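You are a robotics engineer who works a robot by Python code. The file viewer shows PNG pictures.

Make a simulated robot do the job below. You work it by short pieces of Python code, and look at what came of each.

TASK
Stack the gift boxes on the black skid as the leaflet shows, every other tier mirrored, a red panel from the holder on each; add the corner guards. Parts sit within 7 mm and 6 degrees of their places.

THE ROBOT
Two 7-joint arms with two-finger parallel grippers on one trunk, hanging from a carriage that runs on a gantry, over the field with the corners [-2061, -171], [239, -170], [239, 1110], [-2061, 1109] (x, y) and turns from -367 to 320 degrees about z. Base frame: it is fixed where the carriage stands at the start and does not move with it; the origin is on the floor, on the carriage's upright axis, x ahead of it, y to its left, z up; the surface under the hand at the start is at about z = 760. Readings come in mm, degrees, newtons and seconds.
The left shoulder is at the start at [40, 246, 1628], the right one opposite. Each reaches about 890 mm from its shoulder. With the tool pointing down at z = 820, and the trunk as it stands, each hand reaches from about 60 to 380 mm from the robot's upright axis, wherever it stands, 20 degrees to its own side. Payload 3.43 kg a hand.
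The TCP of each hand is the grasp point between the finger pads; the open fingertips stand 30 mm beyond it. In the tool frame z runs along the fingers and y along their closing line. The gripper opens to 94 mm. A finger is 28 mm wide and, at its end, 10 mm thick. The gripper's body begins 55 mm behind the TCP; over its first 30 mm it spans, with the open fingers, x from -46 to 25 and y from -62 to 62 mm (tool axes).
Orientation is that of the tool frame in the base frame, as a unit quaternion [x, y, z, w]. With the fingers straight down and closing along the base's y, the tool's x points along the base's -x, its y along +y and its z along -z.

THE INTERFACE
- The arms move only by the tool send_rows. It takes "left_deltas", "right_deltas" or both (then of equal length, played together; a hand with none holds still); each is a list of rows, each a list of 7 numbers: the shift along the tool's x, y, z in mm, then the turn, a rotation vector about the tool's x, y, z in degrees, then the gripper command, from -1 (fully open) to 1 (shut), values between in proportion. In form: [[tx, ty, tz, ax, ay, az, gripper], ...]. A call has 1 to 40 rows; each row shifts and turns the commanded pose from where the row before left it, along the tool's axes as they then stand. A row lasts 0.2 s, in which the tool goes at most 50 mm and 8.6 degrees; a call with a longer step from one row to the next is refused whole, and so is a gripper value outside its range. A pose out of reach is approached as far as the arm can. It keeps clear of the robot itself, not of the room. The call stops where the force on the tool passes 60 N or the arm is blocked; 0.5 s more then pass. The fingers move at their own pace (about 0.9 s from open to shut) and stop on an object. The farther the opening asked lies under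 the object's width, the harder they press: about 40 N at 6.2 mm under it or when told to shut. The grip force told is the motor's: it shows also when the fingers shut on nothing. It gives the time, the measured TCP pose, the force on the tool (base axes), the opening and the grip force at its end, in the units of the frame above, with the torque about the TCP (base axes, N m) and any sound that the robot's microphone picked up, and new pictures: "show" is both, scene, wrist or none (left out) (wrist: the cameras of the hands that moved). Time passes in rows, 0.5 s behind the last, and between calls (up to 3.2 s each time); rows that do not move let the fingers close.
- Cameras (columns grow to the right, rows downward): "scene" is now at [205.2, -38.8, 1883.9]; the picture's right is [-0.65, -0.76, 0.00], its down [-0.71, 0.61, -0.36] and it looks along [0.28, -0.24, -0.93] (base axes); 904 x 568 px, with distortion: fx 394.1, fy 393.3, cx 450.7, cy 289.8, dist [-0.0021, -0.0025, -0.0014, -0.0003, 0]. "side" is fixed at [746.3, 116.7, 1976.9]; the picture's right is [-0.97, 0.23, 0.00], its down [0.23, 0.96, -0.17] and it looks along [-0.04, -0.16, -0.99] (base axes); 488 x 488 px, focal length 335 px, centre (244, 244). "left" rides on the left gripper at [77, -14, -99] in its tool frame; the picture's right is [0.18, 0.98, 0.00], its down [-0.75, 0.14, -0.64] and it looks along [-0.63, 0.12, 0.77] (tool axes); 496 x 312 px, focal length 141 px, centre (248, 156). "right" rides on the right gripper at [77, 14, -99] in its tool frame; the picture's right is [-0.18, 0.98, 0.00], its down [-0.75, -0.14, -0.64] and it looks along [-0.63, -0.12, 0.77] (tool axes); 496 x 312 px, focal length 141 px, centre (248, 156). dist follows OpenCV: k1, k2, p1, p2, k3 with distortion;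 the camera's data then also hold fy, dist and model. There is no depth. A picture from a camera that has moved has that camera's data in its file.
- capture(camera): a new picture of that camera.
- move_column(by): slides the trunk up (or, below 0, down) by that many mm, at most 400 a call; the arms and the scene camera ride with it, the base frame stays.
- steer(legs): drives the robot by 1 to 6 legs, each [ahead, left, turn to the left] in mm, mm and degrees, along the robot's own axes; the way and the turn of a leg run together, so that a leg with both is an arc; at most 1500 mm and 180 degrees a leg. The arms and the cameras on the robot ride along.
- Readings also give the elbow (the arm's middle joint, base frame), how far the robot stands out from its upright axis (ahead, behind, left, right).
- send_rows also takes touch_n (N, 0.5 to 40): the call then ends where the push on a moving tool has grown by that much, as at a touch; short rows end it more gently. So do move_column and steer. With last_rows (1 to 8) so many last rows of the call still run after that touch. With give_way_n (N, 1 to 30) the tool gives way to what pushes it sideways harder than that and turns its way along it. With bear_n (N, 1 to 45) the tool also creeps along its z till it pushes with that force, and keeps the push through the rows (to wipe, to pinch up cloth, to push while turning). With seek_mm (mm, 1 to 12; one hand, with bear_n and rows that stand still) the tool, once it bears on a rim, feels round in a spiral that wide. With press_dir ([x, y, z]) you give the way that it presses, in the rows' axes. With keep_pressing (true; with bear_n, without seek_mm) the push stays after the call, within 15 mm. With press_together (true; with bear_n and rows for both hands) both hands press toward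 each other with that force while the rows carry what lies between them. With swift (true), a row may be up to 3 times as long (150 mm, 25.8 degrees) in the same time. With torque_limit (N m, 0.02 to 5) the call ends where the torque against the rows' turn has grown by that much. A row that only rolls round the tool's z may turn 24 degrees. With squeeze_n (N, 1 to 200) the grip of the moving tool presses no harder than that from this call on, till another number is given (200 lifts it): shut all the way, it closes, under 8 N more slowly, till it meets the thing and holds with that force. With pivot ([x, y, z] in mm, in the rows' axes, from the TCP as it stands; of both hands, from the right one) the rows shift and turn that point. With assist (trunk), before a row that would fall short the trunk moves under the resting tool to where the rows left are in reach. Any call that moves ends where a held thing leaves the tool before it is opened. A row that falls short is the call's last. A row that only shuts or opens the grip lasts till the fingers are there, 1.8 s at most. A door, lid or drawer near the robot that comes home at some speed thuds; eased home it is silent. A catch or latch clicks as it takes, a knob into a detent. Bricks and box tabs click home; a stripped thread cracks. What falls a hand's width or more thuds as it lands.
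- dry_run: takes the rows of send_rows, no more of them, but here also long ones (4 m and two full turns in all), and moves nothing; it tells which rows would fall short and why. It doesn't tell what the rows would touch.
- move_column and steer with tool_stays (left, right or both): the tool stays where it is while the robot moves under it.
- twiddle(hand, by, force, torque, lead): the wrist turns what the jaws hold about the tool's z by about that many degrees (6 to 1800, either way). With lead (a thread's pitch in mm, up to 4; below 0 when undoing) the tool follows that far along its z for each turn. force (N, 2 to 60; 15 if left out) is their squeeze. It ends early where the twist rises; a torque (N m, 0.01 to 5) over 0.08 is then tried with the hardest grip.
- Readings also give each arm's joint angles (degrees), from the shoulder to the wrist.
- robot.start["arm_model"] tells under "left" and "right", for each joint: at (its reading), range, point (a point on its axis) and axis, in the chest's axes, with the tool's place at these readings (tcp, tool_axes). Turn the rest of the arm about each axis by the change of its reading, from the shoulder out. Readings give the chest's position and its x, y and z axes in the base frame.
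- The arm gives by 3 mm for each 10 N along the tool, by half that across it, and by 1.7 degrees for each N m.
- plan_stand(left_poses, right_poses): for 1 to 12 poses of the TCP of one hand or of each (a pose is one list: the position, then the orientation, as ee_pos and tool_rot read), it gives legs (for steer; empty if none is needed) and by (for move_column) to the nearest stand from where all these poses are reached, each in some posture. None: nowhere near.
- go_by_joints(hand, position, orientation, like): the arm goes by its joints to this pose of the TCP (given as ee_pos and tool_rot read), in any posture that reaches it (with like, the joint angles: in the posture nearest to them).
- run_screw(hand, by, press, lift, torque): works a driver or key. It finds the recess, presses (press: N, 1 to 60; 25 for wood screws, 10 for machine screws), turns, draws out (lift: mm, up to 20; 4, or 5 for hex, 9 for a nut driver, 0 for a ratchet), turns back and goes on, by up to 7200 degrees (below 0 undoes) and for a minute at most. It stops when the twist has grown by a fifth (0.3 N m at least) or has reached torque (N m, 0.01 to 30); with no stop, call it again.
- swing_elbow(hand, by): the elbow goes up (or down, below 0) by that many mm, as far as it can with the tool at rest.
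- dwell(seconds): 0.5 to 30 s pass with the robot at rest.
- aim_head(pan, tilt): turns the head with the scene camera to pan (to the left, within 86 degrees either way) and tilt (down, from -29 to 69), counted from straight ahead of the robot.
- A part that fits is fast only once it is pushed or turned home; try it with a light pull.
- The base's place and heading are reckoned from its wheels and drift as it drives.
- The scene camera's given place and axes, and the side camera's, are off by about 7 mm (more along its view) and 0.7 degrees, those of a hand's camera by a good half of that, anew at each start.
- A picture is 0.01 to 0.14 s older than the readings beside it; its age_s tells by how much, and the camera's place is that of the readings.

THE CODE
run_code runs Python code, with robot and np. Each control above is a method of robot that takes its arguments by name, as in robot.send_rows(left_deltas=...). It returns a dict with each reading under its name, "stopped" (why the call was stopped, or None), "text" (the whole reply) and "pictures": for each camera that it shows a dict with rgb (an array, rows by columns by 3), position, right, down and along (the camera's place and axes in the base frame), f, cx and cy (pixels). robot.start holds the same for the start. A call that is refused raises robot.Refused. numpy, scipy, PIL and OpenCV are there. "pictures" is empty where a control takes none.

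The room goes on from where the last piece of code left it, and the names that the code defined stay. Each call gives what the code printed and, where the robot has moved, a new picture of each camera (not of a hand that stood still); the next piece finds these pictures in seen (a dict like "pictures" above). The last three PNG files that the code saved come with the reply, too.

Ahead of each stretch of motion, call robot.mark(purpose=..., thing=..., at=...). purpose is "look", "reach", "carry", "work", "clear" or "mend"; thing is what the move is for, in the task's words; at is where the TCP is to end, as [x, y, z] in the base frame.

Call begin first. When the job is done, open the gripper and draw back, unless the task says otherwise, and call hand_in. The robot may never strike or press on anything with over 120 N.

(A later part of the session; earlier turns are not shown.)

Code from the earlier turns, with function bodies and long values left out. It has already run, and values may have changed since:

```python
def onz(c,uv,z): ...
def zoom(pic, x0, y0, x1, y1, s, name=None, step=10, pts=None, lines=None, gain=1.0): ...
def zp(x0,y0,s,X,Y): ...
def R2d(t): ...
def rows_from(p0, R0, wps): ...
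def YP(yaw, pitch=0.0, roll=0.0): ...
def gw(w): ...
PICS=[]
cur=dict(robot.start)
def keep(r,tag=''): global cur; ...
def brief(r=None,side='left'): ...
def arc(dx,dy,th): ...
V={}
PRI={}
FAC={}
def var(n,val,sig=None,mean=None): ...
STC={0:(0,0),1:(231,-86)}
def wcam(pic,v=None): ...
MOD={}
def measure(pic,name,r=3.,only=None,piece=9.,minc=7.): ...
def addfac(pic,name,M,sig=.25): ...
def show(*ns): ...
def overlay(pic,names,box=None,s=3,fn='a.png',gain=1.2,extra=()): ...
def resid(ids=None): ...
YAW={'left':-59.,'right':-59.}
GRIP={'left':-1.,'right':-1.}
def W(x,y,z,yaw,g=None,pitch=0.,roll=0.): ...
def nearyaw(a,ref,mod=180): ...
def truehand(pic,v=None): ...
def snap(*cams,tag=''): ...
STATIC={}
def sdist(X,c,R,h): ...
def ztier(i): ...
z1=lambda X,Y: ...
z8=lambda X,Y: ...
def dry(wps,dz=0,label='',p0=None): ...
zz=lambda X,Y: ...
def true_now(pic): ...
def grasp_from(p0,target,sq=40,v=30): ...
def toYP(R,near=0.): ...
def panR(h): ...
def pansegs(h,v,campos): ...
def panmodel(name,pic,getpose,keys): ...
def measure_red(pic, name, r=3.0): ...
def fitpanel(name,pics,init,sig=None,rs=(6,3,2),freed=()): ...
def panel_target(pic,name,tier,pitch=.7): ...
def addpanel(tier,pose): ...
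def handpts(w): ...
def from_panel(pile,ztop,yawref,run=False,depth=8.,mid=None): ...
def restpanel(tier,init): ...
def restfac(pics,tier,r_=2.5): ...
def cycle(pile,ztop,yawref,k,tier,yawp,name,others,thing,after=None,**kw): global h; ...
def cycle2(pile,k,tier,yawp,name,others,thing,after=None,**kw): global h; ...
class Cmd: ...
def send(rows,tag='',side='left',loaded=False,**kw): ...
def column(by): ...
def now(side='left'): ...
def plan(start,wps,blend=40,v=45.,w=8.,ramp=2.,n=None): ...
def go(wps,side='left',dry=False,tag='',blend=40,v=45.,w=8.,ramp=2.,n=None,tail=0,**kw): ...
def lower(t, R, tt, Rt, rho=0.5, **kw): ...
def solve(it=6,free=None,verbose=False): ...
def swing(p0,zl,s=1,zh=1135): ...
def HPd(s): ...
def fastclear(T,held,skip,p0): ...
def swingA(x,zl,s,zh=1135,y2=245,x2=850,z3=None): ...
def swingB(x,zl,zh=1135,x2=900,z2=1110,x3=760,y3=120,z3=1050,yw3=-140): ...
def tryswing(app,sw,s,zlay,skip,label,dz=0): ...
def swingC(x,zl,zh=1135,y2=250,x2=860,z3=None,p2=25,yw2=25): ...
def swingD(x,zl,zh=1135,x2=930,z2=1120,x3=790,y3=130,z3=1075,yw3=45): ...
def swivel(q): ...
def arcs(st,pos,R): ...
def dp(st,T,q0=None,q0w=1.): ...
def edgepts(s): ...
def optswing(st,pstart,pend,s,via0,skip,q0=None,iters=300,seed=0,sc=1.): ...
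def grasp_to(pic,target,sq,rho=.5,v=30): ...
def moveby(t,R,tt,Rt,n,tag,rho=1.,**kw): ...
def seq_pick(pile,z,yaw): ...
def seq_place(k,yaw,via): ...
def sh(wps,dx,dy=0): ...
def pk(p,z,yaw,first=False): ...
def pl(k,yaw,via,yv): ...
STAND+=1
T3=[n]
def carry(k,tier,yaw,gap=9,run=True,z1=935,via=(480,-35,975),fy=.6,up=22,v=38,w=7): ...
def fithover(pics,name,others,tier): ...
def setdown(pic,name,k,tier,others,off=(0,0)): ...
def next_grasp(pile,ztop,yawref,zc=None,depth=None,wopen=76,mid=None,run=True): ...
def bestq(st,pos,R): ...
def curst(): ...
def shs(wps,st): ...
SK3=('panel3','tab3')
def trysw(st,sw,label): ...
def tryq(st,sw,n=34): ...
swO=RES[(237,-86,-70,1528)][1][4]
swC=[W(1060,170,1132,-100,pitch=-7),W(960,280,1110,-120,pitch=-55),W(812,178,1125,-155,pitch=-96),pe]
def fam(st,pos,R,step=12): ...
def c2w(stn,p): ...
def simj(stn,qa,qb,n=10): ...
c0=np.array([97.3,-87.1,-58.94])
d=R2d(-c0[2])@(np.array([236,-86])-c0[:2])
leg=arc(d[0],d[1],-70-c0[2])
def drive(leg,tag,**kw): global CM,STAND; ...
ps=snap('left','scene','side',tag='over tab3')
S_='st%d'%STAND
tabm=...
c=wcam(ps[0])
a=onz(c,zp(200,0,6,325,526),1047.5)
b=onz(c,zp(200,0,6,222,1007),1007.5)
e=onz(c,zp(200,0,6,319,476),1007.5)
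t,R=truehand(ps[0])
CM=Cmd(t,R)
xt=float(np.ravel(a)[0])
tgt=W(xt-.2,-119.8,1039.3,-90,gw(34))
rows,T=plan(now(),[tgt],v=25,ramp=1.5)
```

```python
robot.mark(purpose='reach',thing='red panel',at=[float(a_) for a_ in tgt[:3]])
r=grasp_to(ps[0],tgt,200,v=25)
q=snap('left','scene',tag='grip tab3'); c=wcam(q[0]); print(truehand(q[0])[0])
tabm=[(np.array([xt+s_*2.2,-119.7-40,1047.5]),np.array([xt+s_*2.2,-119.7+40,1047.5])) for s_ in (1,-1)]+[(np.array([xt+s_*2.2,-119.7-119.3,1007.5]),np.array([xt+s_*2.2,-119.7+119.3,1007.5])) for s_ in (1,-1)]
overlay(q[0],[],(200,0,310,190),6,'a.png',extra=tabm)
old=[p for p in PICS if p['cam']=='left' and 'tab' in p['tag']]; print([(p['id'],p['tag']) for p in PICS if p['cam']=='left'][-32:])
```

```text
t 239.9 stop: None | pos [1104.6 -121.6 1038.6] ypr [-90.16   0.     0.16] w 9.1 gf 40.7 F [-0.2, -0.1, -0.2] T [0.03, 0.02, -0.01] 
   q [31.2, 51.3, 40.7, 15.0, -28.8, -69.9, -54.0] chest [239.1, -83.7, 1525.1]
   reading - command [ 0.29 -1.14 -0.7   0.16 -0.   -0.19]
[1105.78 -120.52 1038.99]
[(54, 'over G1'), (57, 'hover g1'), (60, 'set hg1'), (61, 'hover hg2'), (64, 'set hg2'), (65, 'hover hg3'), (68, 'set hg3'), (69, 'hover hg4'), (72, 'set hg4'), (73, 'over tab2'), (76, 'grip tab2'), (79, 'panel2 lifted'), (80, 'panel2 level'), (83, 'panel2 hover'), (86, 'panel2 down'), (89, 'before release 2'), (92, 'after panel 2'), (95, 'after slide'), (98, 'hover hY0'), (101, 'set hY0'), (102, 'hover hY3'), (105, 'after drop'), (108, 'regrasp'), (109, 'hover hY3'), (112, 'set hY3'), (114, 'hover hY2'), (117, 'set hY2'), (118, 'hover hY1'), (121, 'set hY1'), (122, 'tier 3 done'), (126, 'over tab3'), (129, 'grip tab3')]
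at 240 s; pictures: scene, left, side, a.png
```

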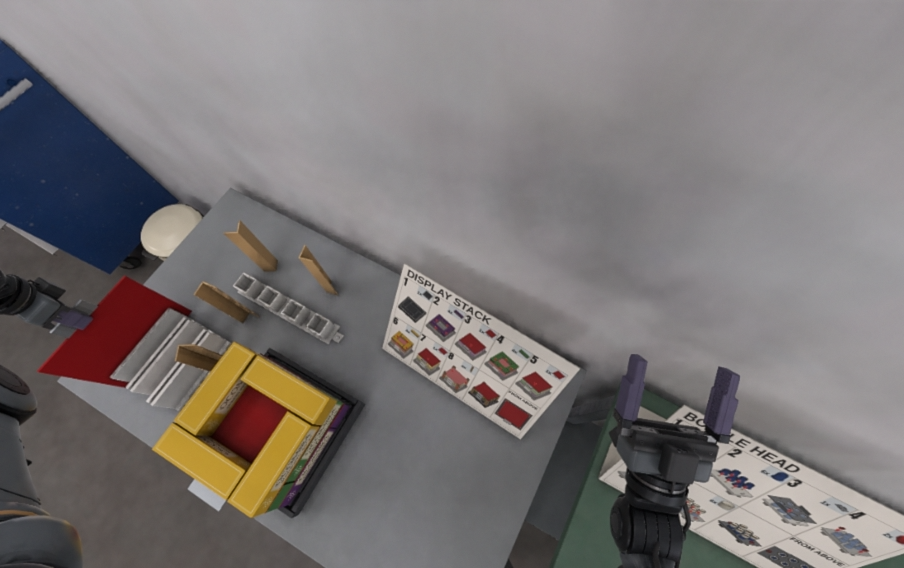

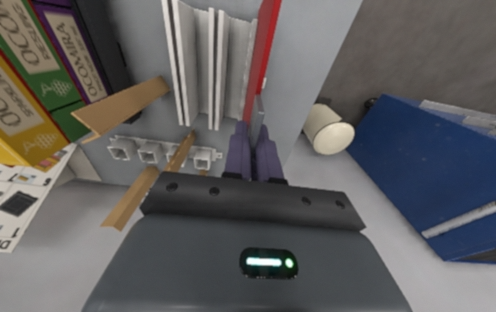

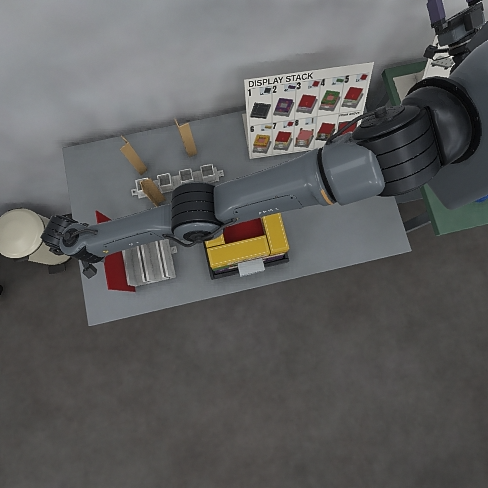

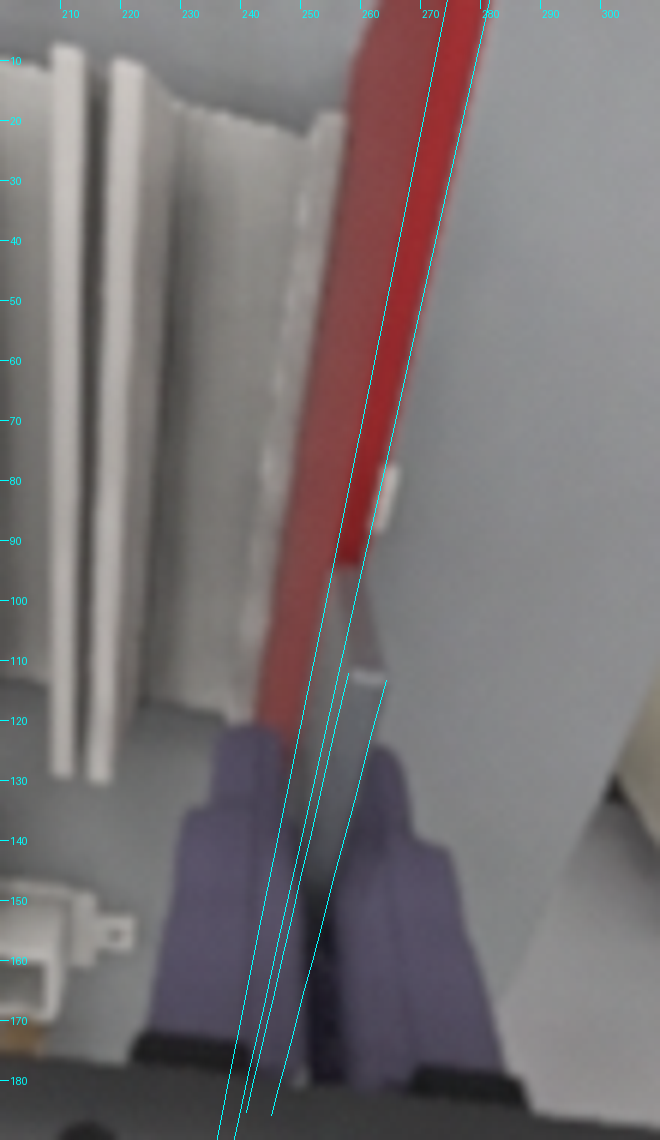

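```python
robot.mark(purpose='carry',thing='red panel',at=[689.,32.,997.])
p0=now(); r=go([W(p0[0],p0[1],1135,-90)],v=24,ramp=2,tag='lift panel3',loaded=True)
q=snap('left','scene',tag='panel3 lifted')
for k in SK3: STATIC.pop(k,None)
swO=[list(w_) for w_ in swO]
for s_ in (swO,swC):
    rows,T=plan(now(),s_,80,34,6,3); print(len(rows),fastclear(T,HPd(-1)[::2],SK3,now()),robot.dry_run(left_deltas=rows)['text'])
rows,T=plan(now(),swO,80,34,6,3); c_,Q=dp(curst(),np.vstack([now(),T]),np.array(cur['left_joint angles'])); print(c_); print(np.c_[T[::2,:5].round(),Q[1::2].round()])
X=[(np.vstack([HPd(-1)])@YP(*t[3:6]).T+t[:3]) for t in T]; print([round(sdist(x_,*STATIC['holder']).min()) for x_ in X[:10]])
```

```text
t 241.6 stop: None | pos [1105.  -120.1 1135. ] ypr [-90.16   0.08   0.24] w 9.1 gf 40.1 F [0.0, -0.3, -3.2] T [0.0, 0.01, 0.0] 
   q [28.7, 52.5, 51.4, 30.4, -60.0, -86.3, -27.8] chest [239.0, -83.7, 1525.1]
   reading - command [ 0.52  0.99  0.    0.24  0.08 -0.19]
28 (28.5, 'B3_1') every row is in reach
34 (28.5, 'B3_1') every row is in reach
2251.5256141685722
[[1107. -116. 1135.  -90.   -1.   27.   50.   55.   35.  -57.  -88.  -32.]
 [1118.  -84. 1131.  -93.   -8.   17.   49.   58.   43.  -60.  -81.  -32.]
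 [1134.  -36. 1125.  -96.  -20.    3.   45.   64.   54.  -54.  -69.  -40.]
 [1146.   13. 1120. -100.  -31.   -9.   42.   69.   60.  -47.  -53.  -48.]
 [1141.   64. 1116. -106.  -42.  -18.   37.   75.   63.  -45.  -38.  -56.]
 [1108.  116. 1114. -113.  -51.  -32.   32.   77.   66.  -45.  -15.  -56.]
 [1062.  161. 1113. -121.  -59.  -38.   27.   82.   63.  -49.    4.  -64.]
 [1016.  170. 1104. -129.  -68.  -42.   25.   80.   59.  -53.   22.  -72.]
 [ 973.  140. 1088. -138.  -76.  -43.   23.   74.   56.  -55.   37.  -80.]
 [ 927.   97. 1070. -147.  -83.  -43.   23.   64.   54.  -58.   52.  -88.]
 [ 869.   67. 1056. -157.  -89.  -45.   25.   51.   53.  -59.   66.  -96.]
 [ 803.   53. 1047. -165.  -91.  -48.   26.   40.   54.  -65.   76. -108.]
 [ 737.   43. 1040. -174.  -93.  -51.   29.   26.   56.  -69.   84. -120.]
 [ 693.   37. 1036. -179.  -94.  -52.   32.   16.   57.  -70.   89. -128.]]
[18, 16, 15, 39, 69, 98, 121, 137, 146, 148]
at 242 s; pictures: scene, left, side
```

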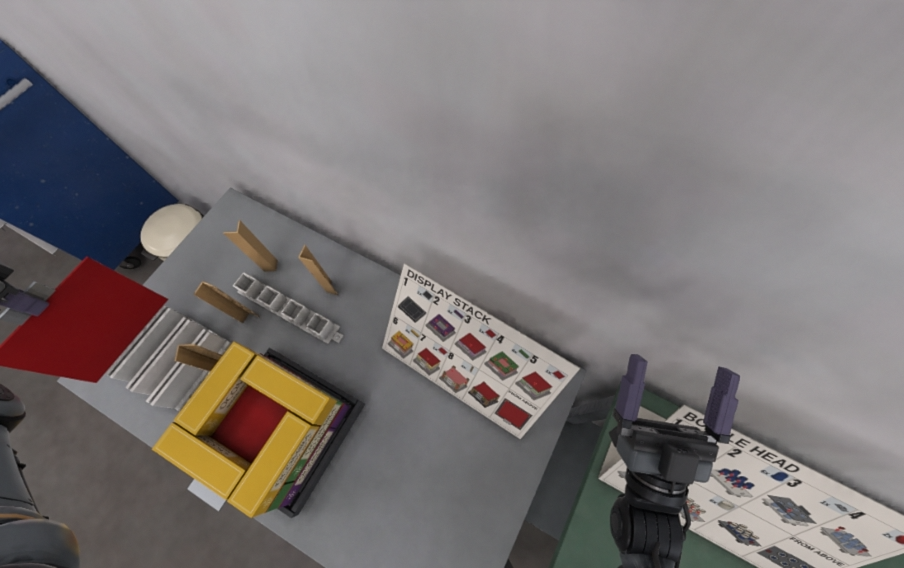

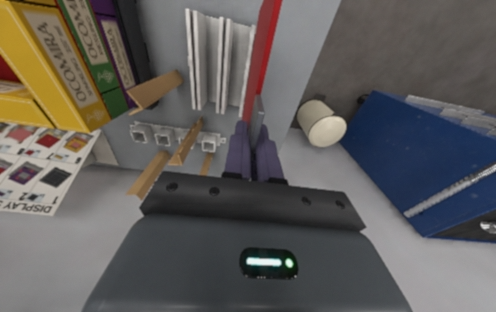

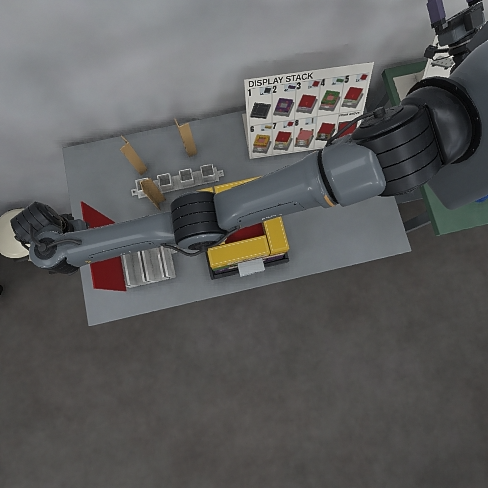

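```python
sw3=[list(w_) for w_ in swO]; sw3[0][2]=1128; sw3[1][2]=1120; sw3[2][2]=1072; sw3[2][4]=-91; sw3=[w_[:6]+[1.] for w_ in sw3]
rows,T=plan(now(),sw3,80,32,5.5,3); print(len(rows),fastclear(T[:-4],HPd(-1)[::2],SK3,now()))
d=robot.dry_run(left_deltas=rows+rows_from(T[-1][:3],YP(*T[-1][3:6]),[(np.array(w_[:3]),YP(*w_[3:6]),1) for w_ in (W(689,32,997,-180,pitch=-93),W(689,92,1006,-180,pitch=-79))]))['text']; print(d)
if 'every row' in d:
    r=go(sw3,blend=80,v=32,w=5.5,ramp=3,loaded=True,tag='swing3'); YAW['left']=-180
    ps=snap('left','scene','side',tag='panel3 level')
```

```text
31 (39.2, 'B3_0')
every row is in reach
t 248.3 stop: None | pos [ 685.6   34.1 1035.3] ypr [179.83 -94.05   0.  ] w 9.3 gf 40.0 F [0.7, -0.8, -2.3] T [0.41, 0.02, 0.01] 
   q [-54.1, 30.1, 16.9, 61.2, -60.8, 87.2, -119.2] chest [238.1, -85.1, 1526.7]
   reading - command [-0.1  -1.05  0.3  -0.05  0.32 -0.2 ]
at 248 s; pictures: scene, left, side
```

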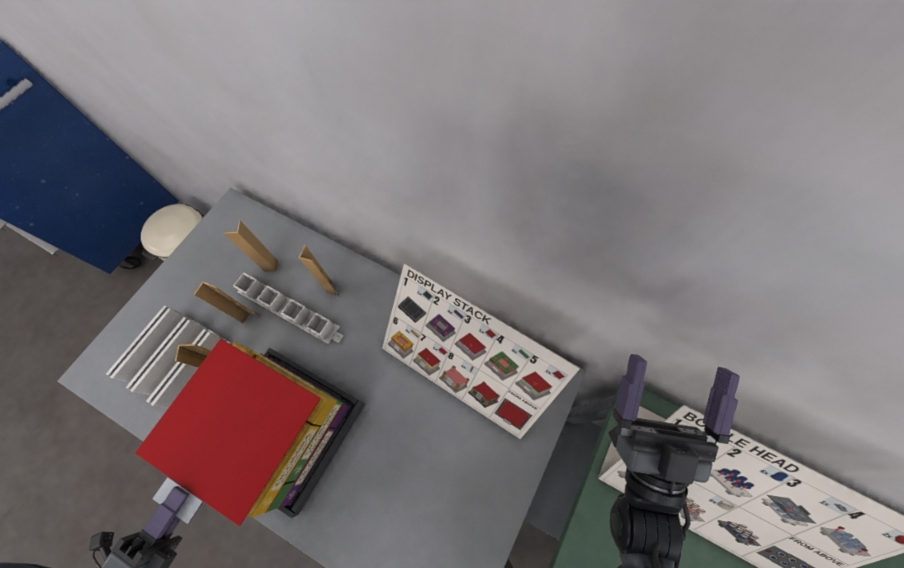

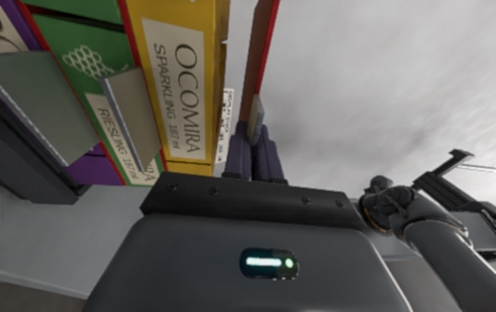

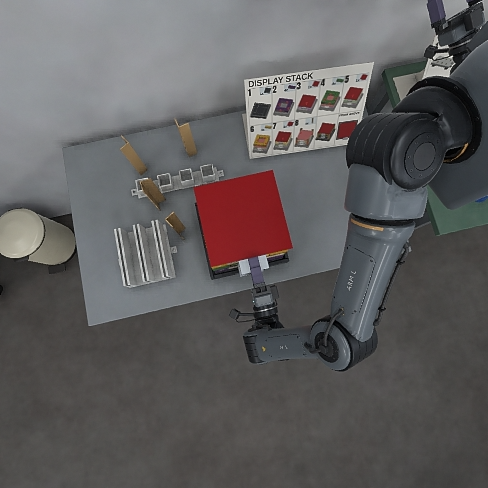

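```python
for k in ('pan2a','pan2b','pan2c'): print(k,V[k],PRI[k])
print([k for k in FAC if k[0] in (80,81,82,83,84,85,86,87,88)])
t,R=truehand(ps[0]); print(t)
ns=fitpanel('pan3a',ps,[t[0],t[1]-151,t[2]+2,0,-.5,0],[5,5,3,2,3,.7]); print(V['sk'],ztier(3))
overlay(ps[0],[ns[0]],(180,0,320,190),5,'a.png'); overlay(ps[1],[ns[1]],(120,320,380,540),4,'b.png'); overlay(ps[2],[ns[2]],(180,160,310,290),7,'c.png')
```

```text
pan2a [ 687.43 -112.56  976.99    0.53   -0.69   -0.08] (array([ 687., -117.,  975.,    0.,    1.,    0.]), array([1000., 1000., 1000., 1000., 1000., 1000.]))
pan2b [ 690.35 -121.87  953.81    0.07    0.27    0.03] (array([ 689.33, -120.23,  951.  ,    0.  ,    0.7 ,    0.  ]), array([1000., 1000., 1000., 1000., 1000., 1000.]))
pan2c [ 690.34 -118.19  940.27    0.1    -0.9     0.32] (array([ 689.33, -120.23,  937.79,    0.  ,    0.  ,    0.  ]), array([1000., 1000., 1000., 1000., 1000., 1000.]))
[(81, 'Y1'), (81, 'Y2'), (81, 'pan2a@81'), (82, 'pan2a@82'), (84, 'Y1'), (84, 'Y2'), (84, 'pan2b@84'), (85, 'pan2b@85'), (87, 'Y1'), (87, 'Y2'), (87, 'pan2c@87'), (88, 'pan2c@88')]
[ 686.5    35.54 1034.79]
pan3a [ 687.13 -113.48 1040.15    0.18   -1.55    0.38] +- [0.21 0.26 0.52 0.08 0.17 0.14]
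(133, 'pan3a@133') 8 0.15; (134, 'pan3a@134') 38 0.57; (135, 'pan3a@135') 34 1.07; 
[ 689.3  -120.14   -0.03] 994.2329416687037
at 248 s; pictures: a.png, b.png, c.png
```

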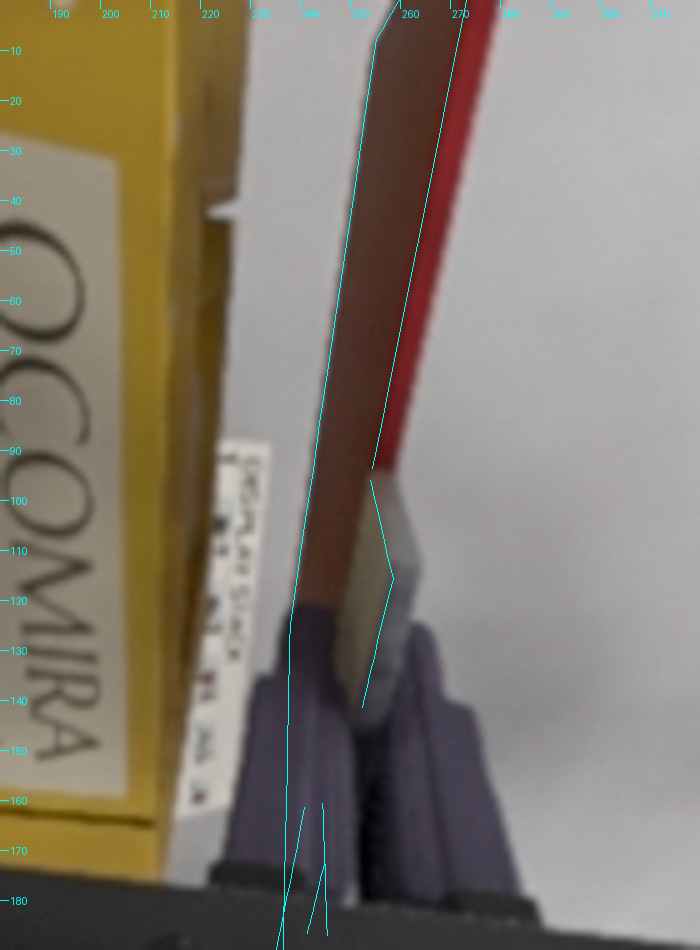

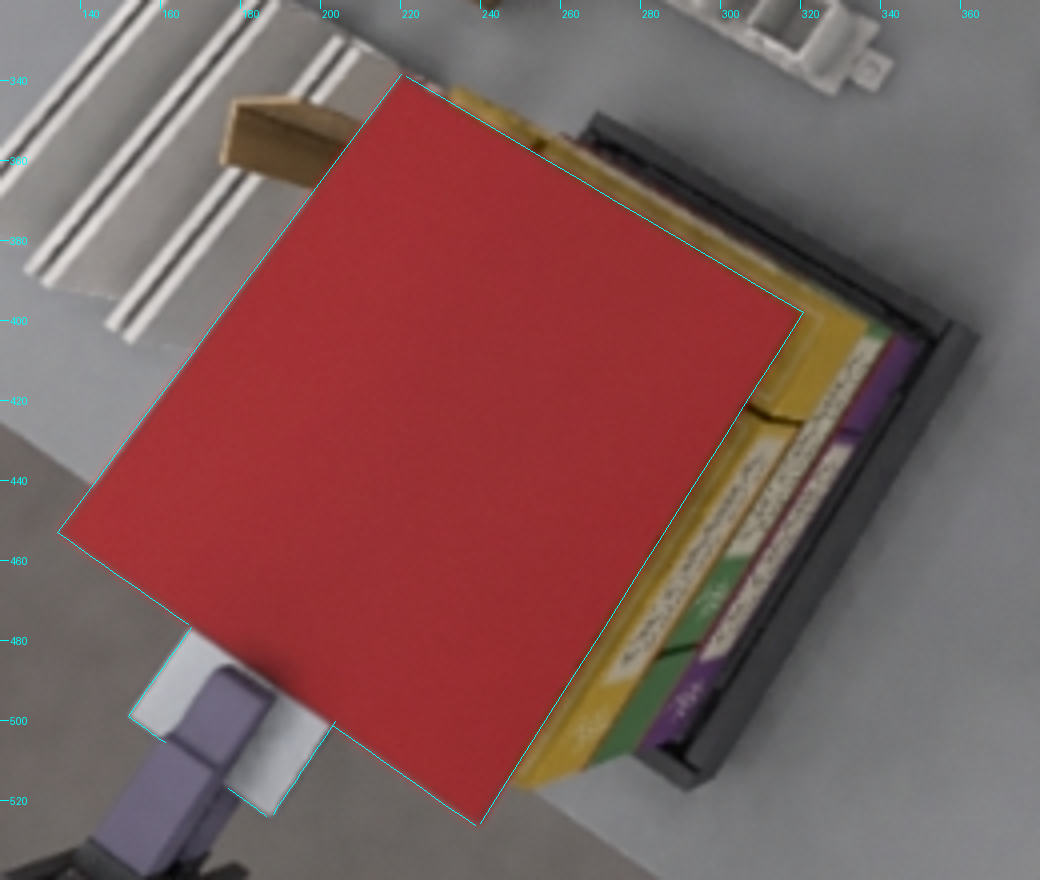

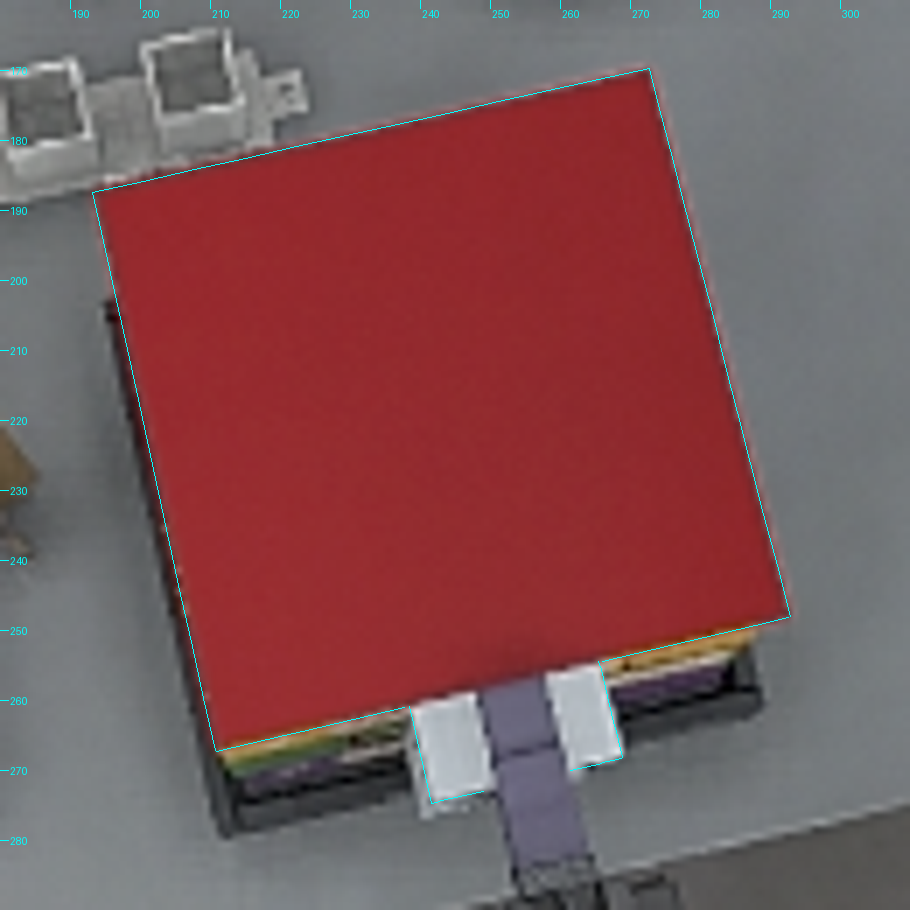

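```python
def faceedges(name,b,tier):
    # top and bottom edge and the ends of the +y face of box b
    def f(v):
        x,y,th=v[b]; Rz=R2d(nearyaw(th,0)); z1=v['zd'][0]+tier*v['H'][0]+(tier-1)*v['tp'][0]; z0=z1-v['H'][0]
        P=lambda u,z:np.r_[np.array([x,y])+Rz@[u,27.55],z]
        return np.array([[P(-89.5,z1),P(89.5,z1)],[P(-89.5,z0),P(89.5,z0)],[P(-89.5,z0),P(-89.5,z1)]])
    MOD[name]=([b,'zd','H','tp'],f,['edge']*3)
faceedges('f31','B3_1',3); print(V['B3_1'],V['ab'],V['skd'])
restfac(ps[:1],2,3)
overlay(ps[0],['f31','R2@%d'%ps[0]['id']],(0,0,290,210),4,'a.png'); print(len(measure(ps[0],'f31',r=3))); resid([ps[0]['id']])
```

```text
[718.6  -28.45 180.15] [83.93 21.99] [117.   174.86  50.65]
13
(133, 'pan3a@133') 8 0.15; (133, 'R2@133') 4 5.12;
at 248 s; pictures: a.png
```

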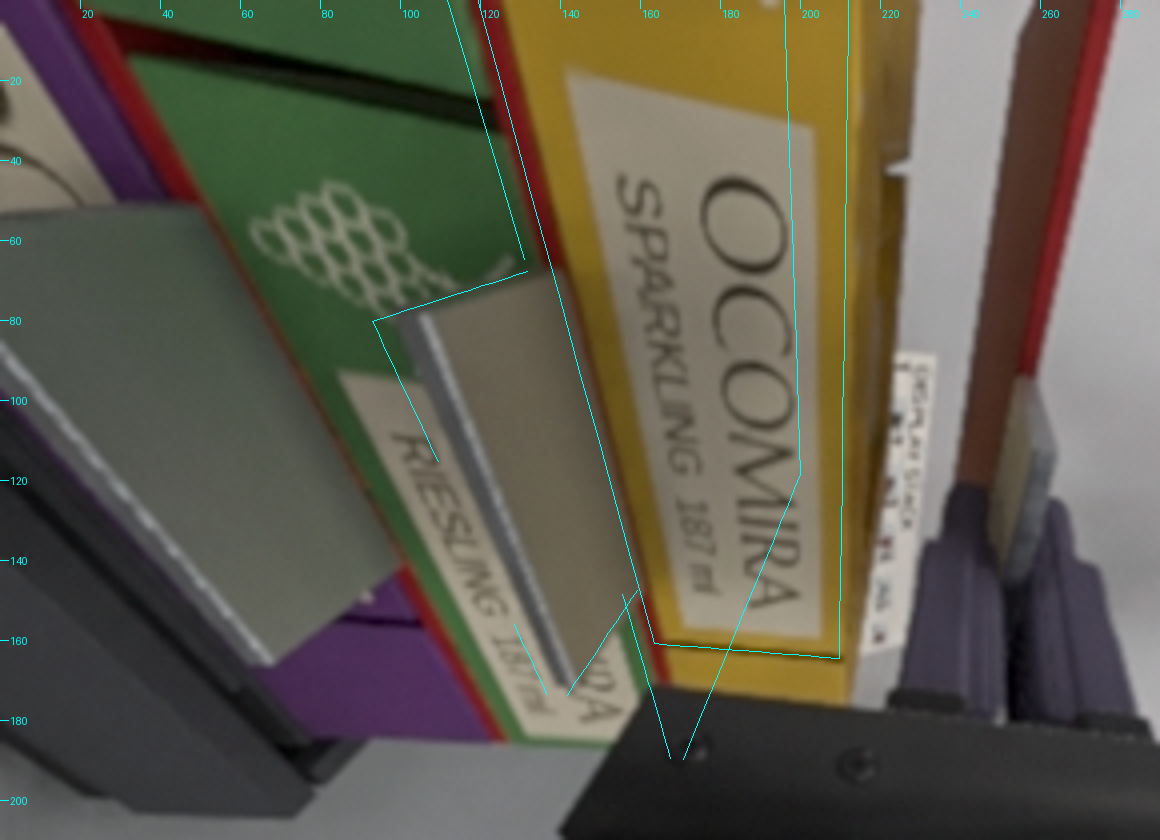

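```python
q=ps[0]; nid='n%d'%q['id']; FAC.pop((q['id'],'R2@%d'%q['id']),None); FAC.pop((q['id'],'pan3a@%d'%q['id']),None)
def tabedges(name,Rn,tier):
    def f(v):
        x,y,th=v[Rn]; a,b,tw,tl=v['pd']; Rz=R2d(th); z=v['zd'][0]+tier*(v['H'][0]+v['tp'][0]); t=v['tp'][0]
        P=lambda u,w,z:np.r_[np.array([x,y])+Rz@[u,w],z]
        return np.array([[P(-tw,b+tl,z-t),P(tw,b+tl,z-t)],[P(tw,b,z),P(tw,b+tl,z)],[P(-tw,b,z),P(-tw,b+tl,z)],[P(tw+3,b,z-t),P(a,b,z-t)]])
    MOD[name]=([Rn,'zd','H','tp','pd'],f,['edge']*4)
tabedges('t2','R2',2); tabedges('t1','R1',1)
PRI[nid]=(np.zeros(6),np.array([2,2,2,.1,.1,.1])); V[nid][:]=0; print(truehand(q)[0])
V[nid][:3]=q['_R']@np.array([0,3.,0])
for r_ in (3,2,1.5):
    for m in ('f31','t2','t1'): addfac(q,m,measure(q,m,r=r_),sig=.5)
    solve(it=4,free={nid}); show(nid); print(truehand(q)[0])
resid([q['id']]); overlay(q,['f31','t2','t1'],(0,0,290,210),4,'a.png'); print(V['R1'],V['R2'],V['st3'])
```

```text
[ 686.5    35.54 1034.79]
n133 [-2.55  1.63 -0.49  0.01 -0.06  0.  ] +- [0.24 0.3  0.29 0.09 0.08 0.08]
[ 685.1    36.77 1032.24]
n133 [-2.73  1.59 -0.4   0.05 -0.04 -0.05] +- [0.2  0.28 0.26 0.09 0.08 0.08]
[ 685.12   36.61 1032.11]
n133 [-2.73  1.59 -0.4   0.05 -0.04 -0.05] +- [0.2  0.28 0.26 0.09 0.08 0.08]
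[ 685.12   36.61 1032.11]
(133, 'f31') 16 1.58; (133, 't2') 18 0.62; (133, 't1') 16 1.47; 
[ 688.9  -120.5    -0.31] [ 689.73 -119.24   -0.32] [ 1.25  1.06 -0.03]
at 248 s; pictures: a.png
```

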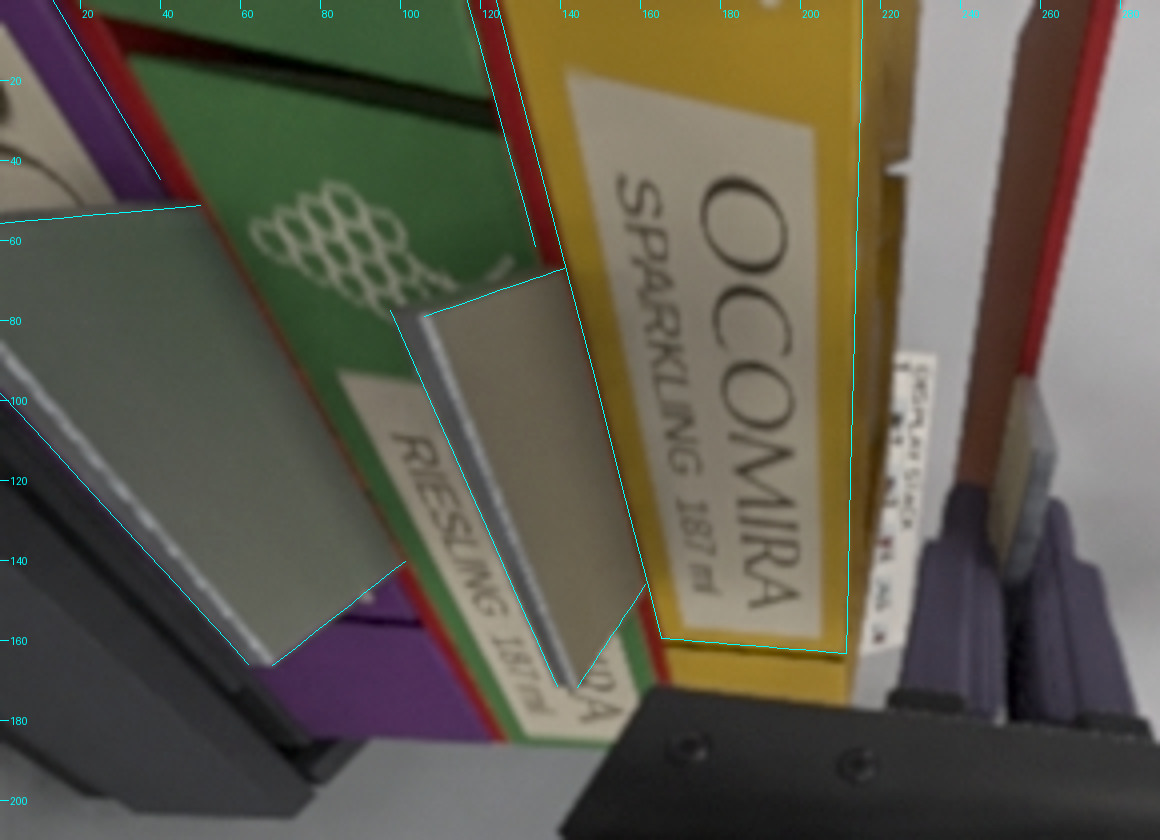

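```python
for m in ('f31','t2','t1'): FAC.pop((q['id'],m),None)
V[nid][:]=0; PRI[nid]=(np.zeros(6),np.array([.5,.5,.5,.07,.07,.07]))
solve(it=5,free={'pan3a','n%d'%ps[1]['id']}); show('pan3a')
t,R,tt,Rt=panel_target(ps[0],'pan3a',3,pitch=.4); print(t,tt,toYP(Rt,-180))
tt=tt+[0,.8,12]
r=moveby(t,R,tt,Rt,5,'hover3',loaded=True)
ps=snap('left','scene','side',tag='panel3 hover')
ns=fitpanel('pan3b',ps[1:],[689.3,-119.5,ztier(3)+4.2+12,0,.4,0],[5,5,2,2,2,.7]); print(truehand(ps[0])[0])
overlay(ps[1],[ns[0]],(120,320,380,540),4,'b.png'); zoom(ps[0],150,0,320,200,5,'a.png',gain=1.3)
```

```text
pan3a [ 687.01 -113.87 1038.5     0.17   -1.71    0.42] +- [0.22 0.3  0.8  0.08 0.18 0.15]
[ 686.5    35.54 1034.79] [ 689.3    29.31 1000.21] [-180.39  -91.94    0.  ]
t 250.3 stop: None | pos [ 689.2   30.1 1011.3] ypr [179.85 -91.78   0.  ] w 9.2 gf 39.8 F [-0.1, 0.0, -3.6] T [0.42, 0.0, -0.02] 
   q [-50.7, 30.6, 14.1, 57.0, -57.8, 86.1, -117.9] chest [238.2, -85.1, 1526.7]
   reading - command [ 0.71  0.87 -1.29  0.11 -0.09 -0.04]
pan3b [ 689.39 -119.96 1010.77   -0.32    0.27   -0.17] +- [0.22 0.31 0.79 0.09 0.2  0.16]
(137, 'pan3b@137') 38 0.47; (138, 'pan3b@138') 33 0.33; 
[ 689.8    30.58 1010.98]
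at 250 s; pictures: scene, left, side, b.png, a.png
```

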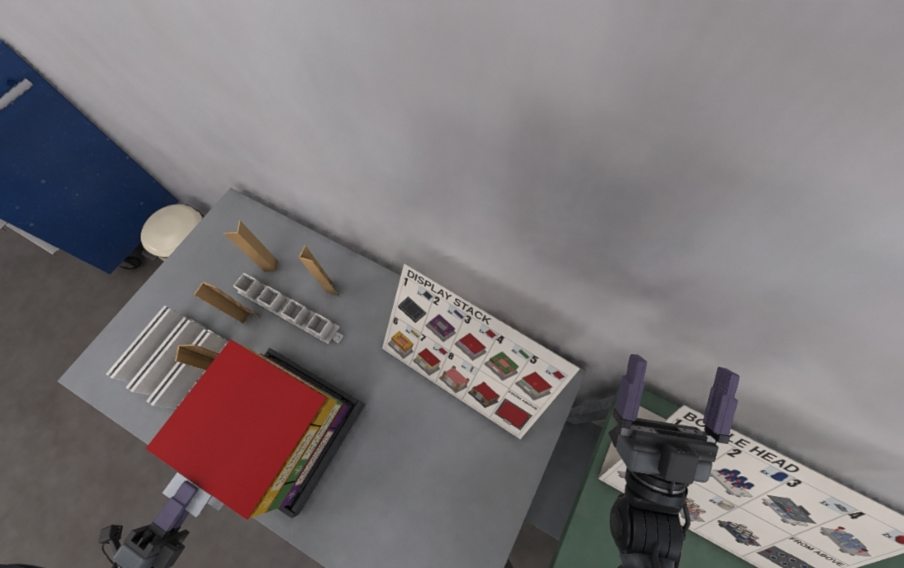

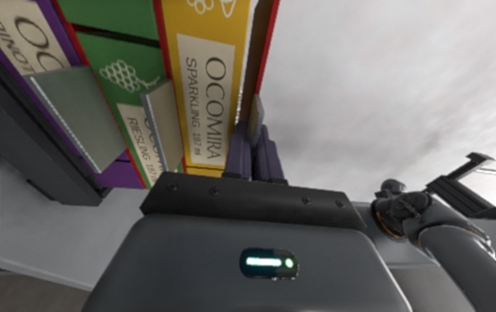

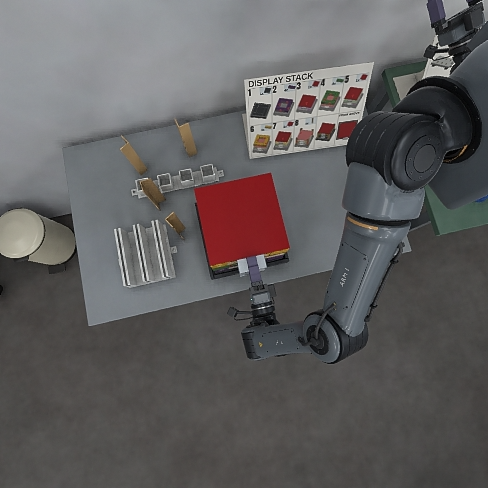

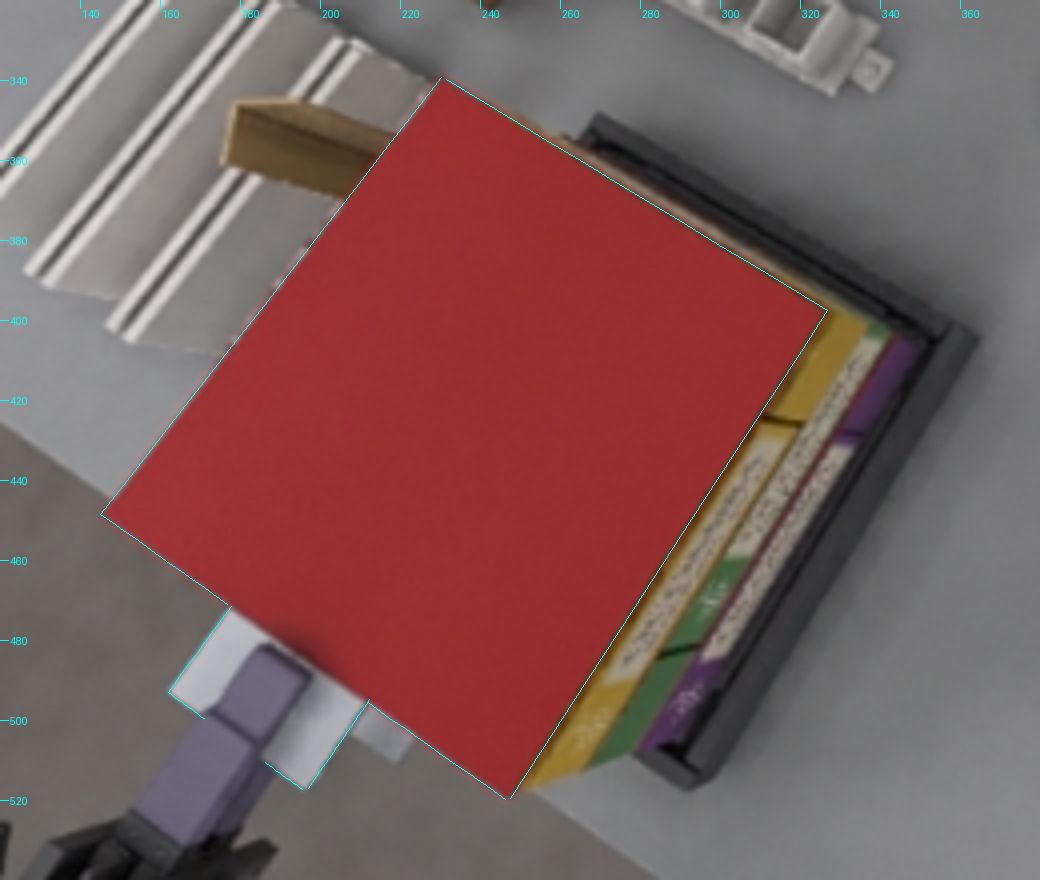

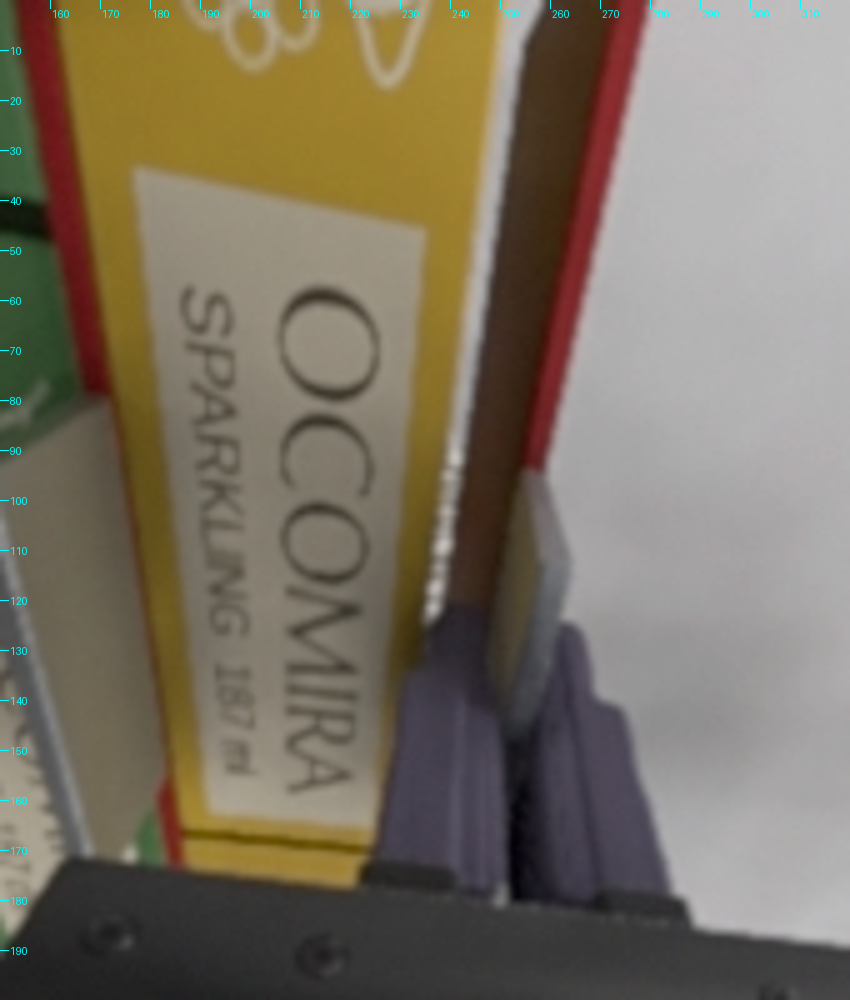

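```python
t,R,tt,Rt=panel_target(ps[0],'pan3b',3,pitch=.3); tt=tt+[0,.6,0]; print(t,tt,toYP(Rt,-180))
r=lower(t,R,tt,Rt,rho=1,touch=4,slow=6,over=7,first=6,tag='lay3')
ps=snap('left','scene','side',tag='panel3 down')
ns=fitpanel('pan3c',ps[1:],[689.3,-119.5,ztier(3)+4.2,0,0,0],[5,5,.7,2,.3,.3]); print(truehand(ps[0])[0])
overlay(ps[1],[ns[0]],(120,320,380,540),4,'b.png'); zoom(ps[0],150,0,320,200,5,'a.png',gain=1.3)
```

```text
[ 689.8    30.58 1010.98] [688.94  31.   998.73] [-179.95  -91.69    0.  ]
t 251.3 stop: stopped in row 2 (left hand): the force on the tool changed by as much as was asked; the commanded pose now lies on the row's line, as far along as the tool got | pos [ 689.    29.4 1010.1] ypr [179.68 -91.86   0.  ] w 9.2 gf 40.3 F [-0.1, -0.8, 0.4] T [0.38, 0.04, 0.02] 
   q [-50.4, 30.7, 13.5, 56.6, -57.3, 86.5, -117.7] chest [238.2, -85.2, 1526.7]
   reading - command [ 1.14 -0.54  4.21 -0.   -0.23 -0.46]
   expected contact z 998.7 now 1010.1
pan3c [ 688.05 -121.87 1002.56   -0.32    0.15   -0.29] +- [0.25 0.3  0.56 0.09 0.18 0.15]
(140, 'pan3c@140') 37 0.81; (141, 'pan3c@141') 33 1.11; 
[ 689.16   30.78 1009.33]
at 251 s; pictures: scene, side, b.png, a.png
```

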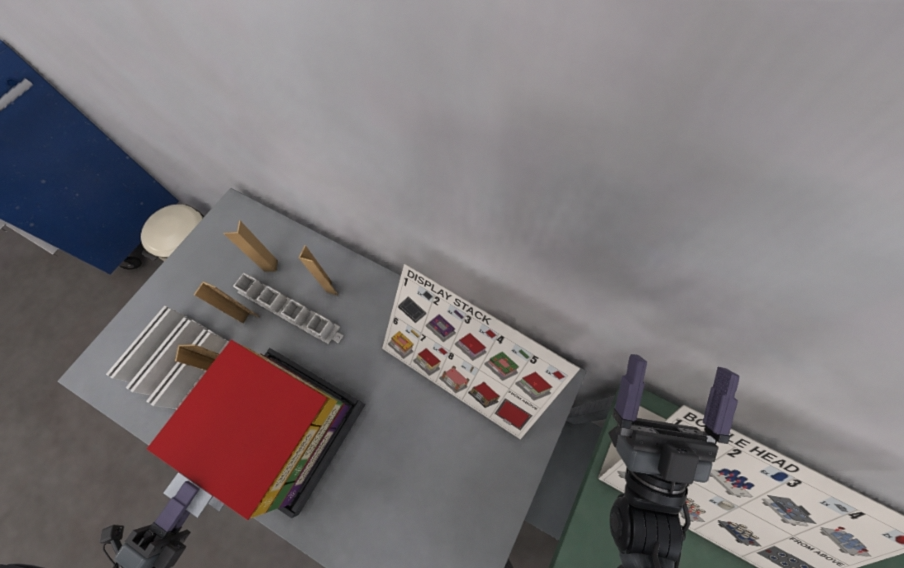

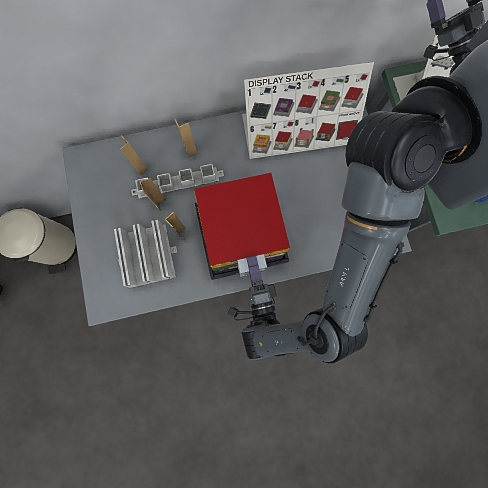

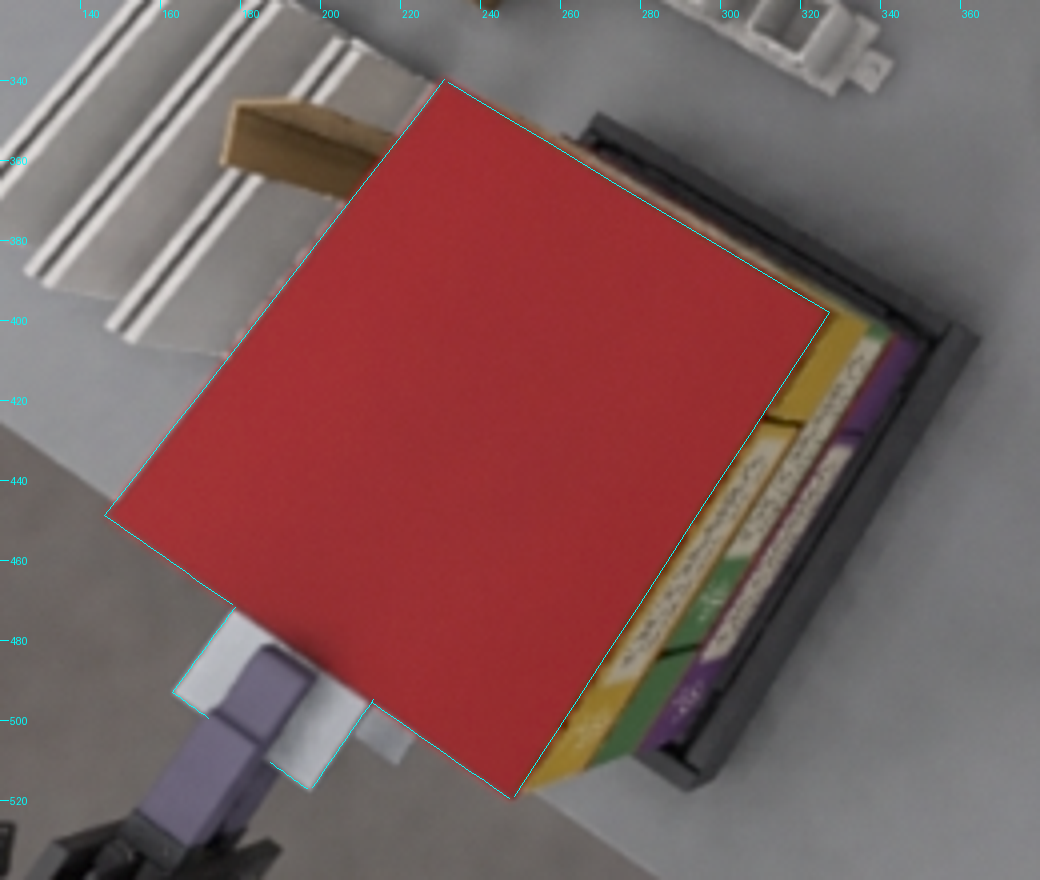

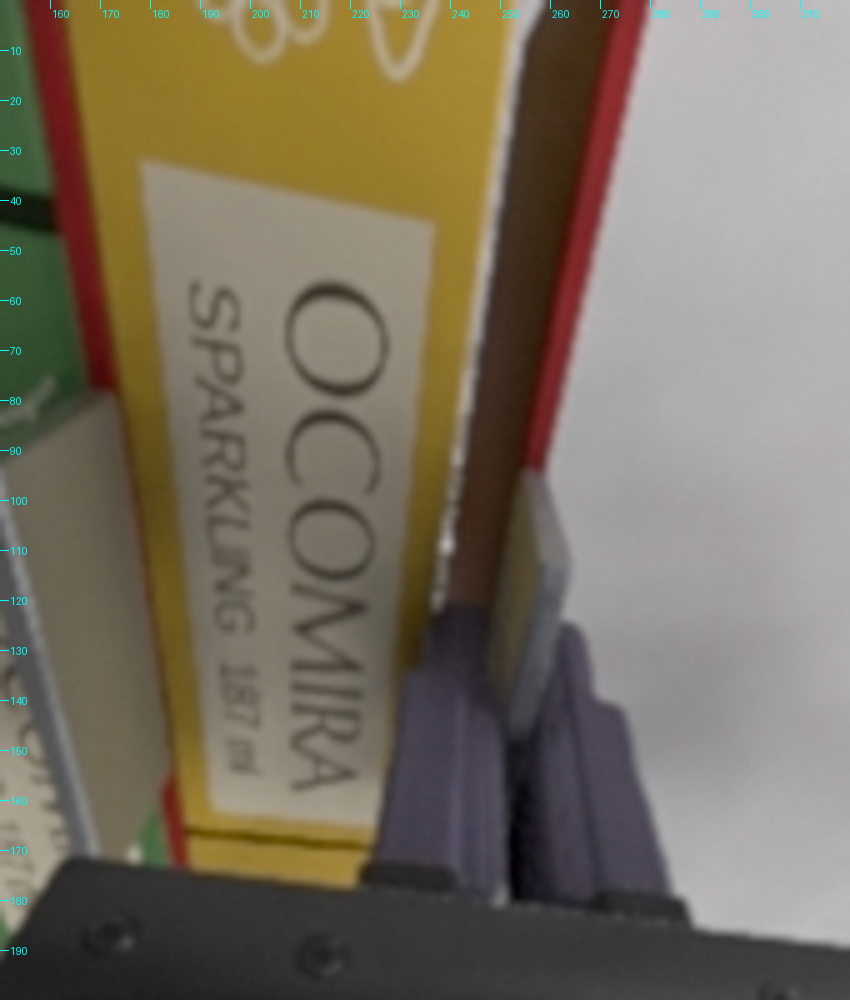

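```python
robot.mark(purpose='carry',thing='red panel',at=[689.3,33.,998.])
t,R=truehand(ps[0]); g=GRIP['left']
w1=[(t+[0.1,.6,1.5],R,g),(t+[.2,2.1,1.5],R,g)]
zs=[-1.5,-4.5,-7]+list(np.arange(-8.25,-17,-1.25))
rows=rows_from(t,R,w1+[(t+[.3,2.1,z_],R,g) for z_ in zs])
r=send(rows[:2],'unhook',loaded=True); r=send(rows[2:],'lay3',touch_n=4)
ps=snap('left','scene','side',tag='panel3 down')
ns=fitpanel('pan3c',ps[1:],[689.3,-118,ztier(3)+4.2,0,0,0],[5,5,3,2,1,.3]); print(truehand(ps[0])[0])
overlay(ps[1],[ns[0]],(120,320,380,540),4,'b.png'); zoom(ps[0],150,0,320,200,5,'a.png',gain=1.3)
```

```text
t 252.1 stop: None | pos [ 687.4   31.4 1011. ] ypr [179.84 -91.62   0.  ] w 9.2 gf 40.0 F [-0.4, 0.2, -2.1] T [0.43, 0.03, -0.03] 
   q [-50.8, 30.6, 13.8, 56.9, -57.4, 86.3, -117.8] chest [238.2, -85.2, 1526.7]
   reading - command [-1.41 -0.54 -0.4   0.24 -0.19 -0.24]
t 254.5 stop: stopped in row 10 (left hand): the force on the tool changed by as much as was asked; the commanded pose now lies on the row's line, as far along as the tool got | pos [688.   30.8 998.4] ypr [179.84 -91.78   0.  ] w 9.3 gf 40.2 F [-0.4, 0.3, -1.7] T [0.4, 0.15, 0.01] 
   q [-48.3, 31.7, 9.4, 53.1, -54.0, 89.1, -116.3] chest [238.2, -85.2, 1526.7]
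   reading - command [-0.58 -1.03  4.49  0.08 -0.04 -0.25]
pan3c [ 688.31 -121.28 1002.61   -0.35   -0.4    -0.02] +- [0.13 0.14 0.31 0.06 0.15 0.11]
(143, 'pan3c@143') 38 0.82; (144, 'pan3c@144') 33 3.44; 
[689.    33.09 997.95]
at 254 s; pictures: scene, left, side, b.png, a.png
```

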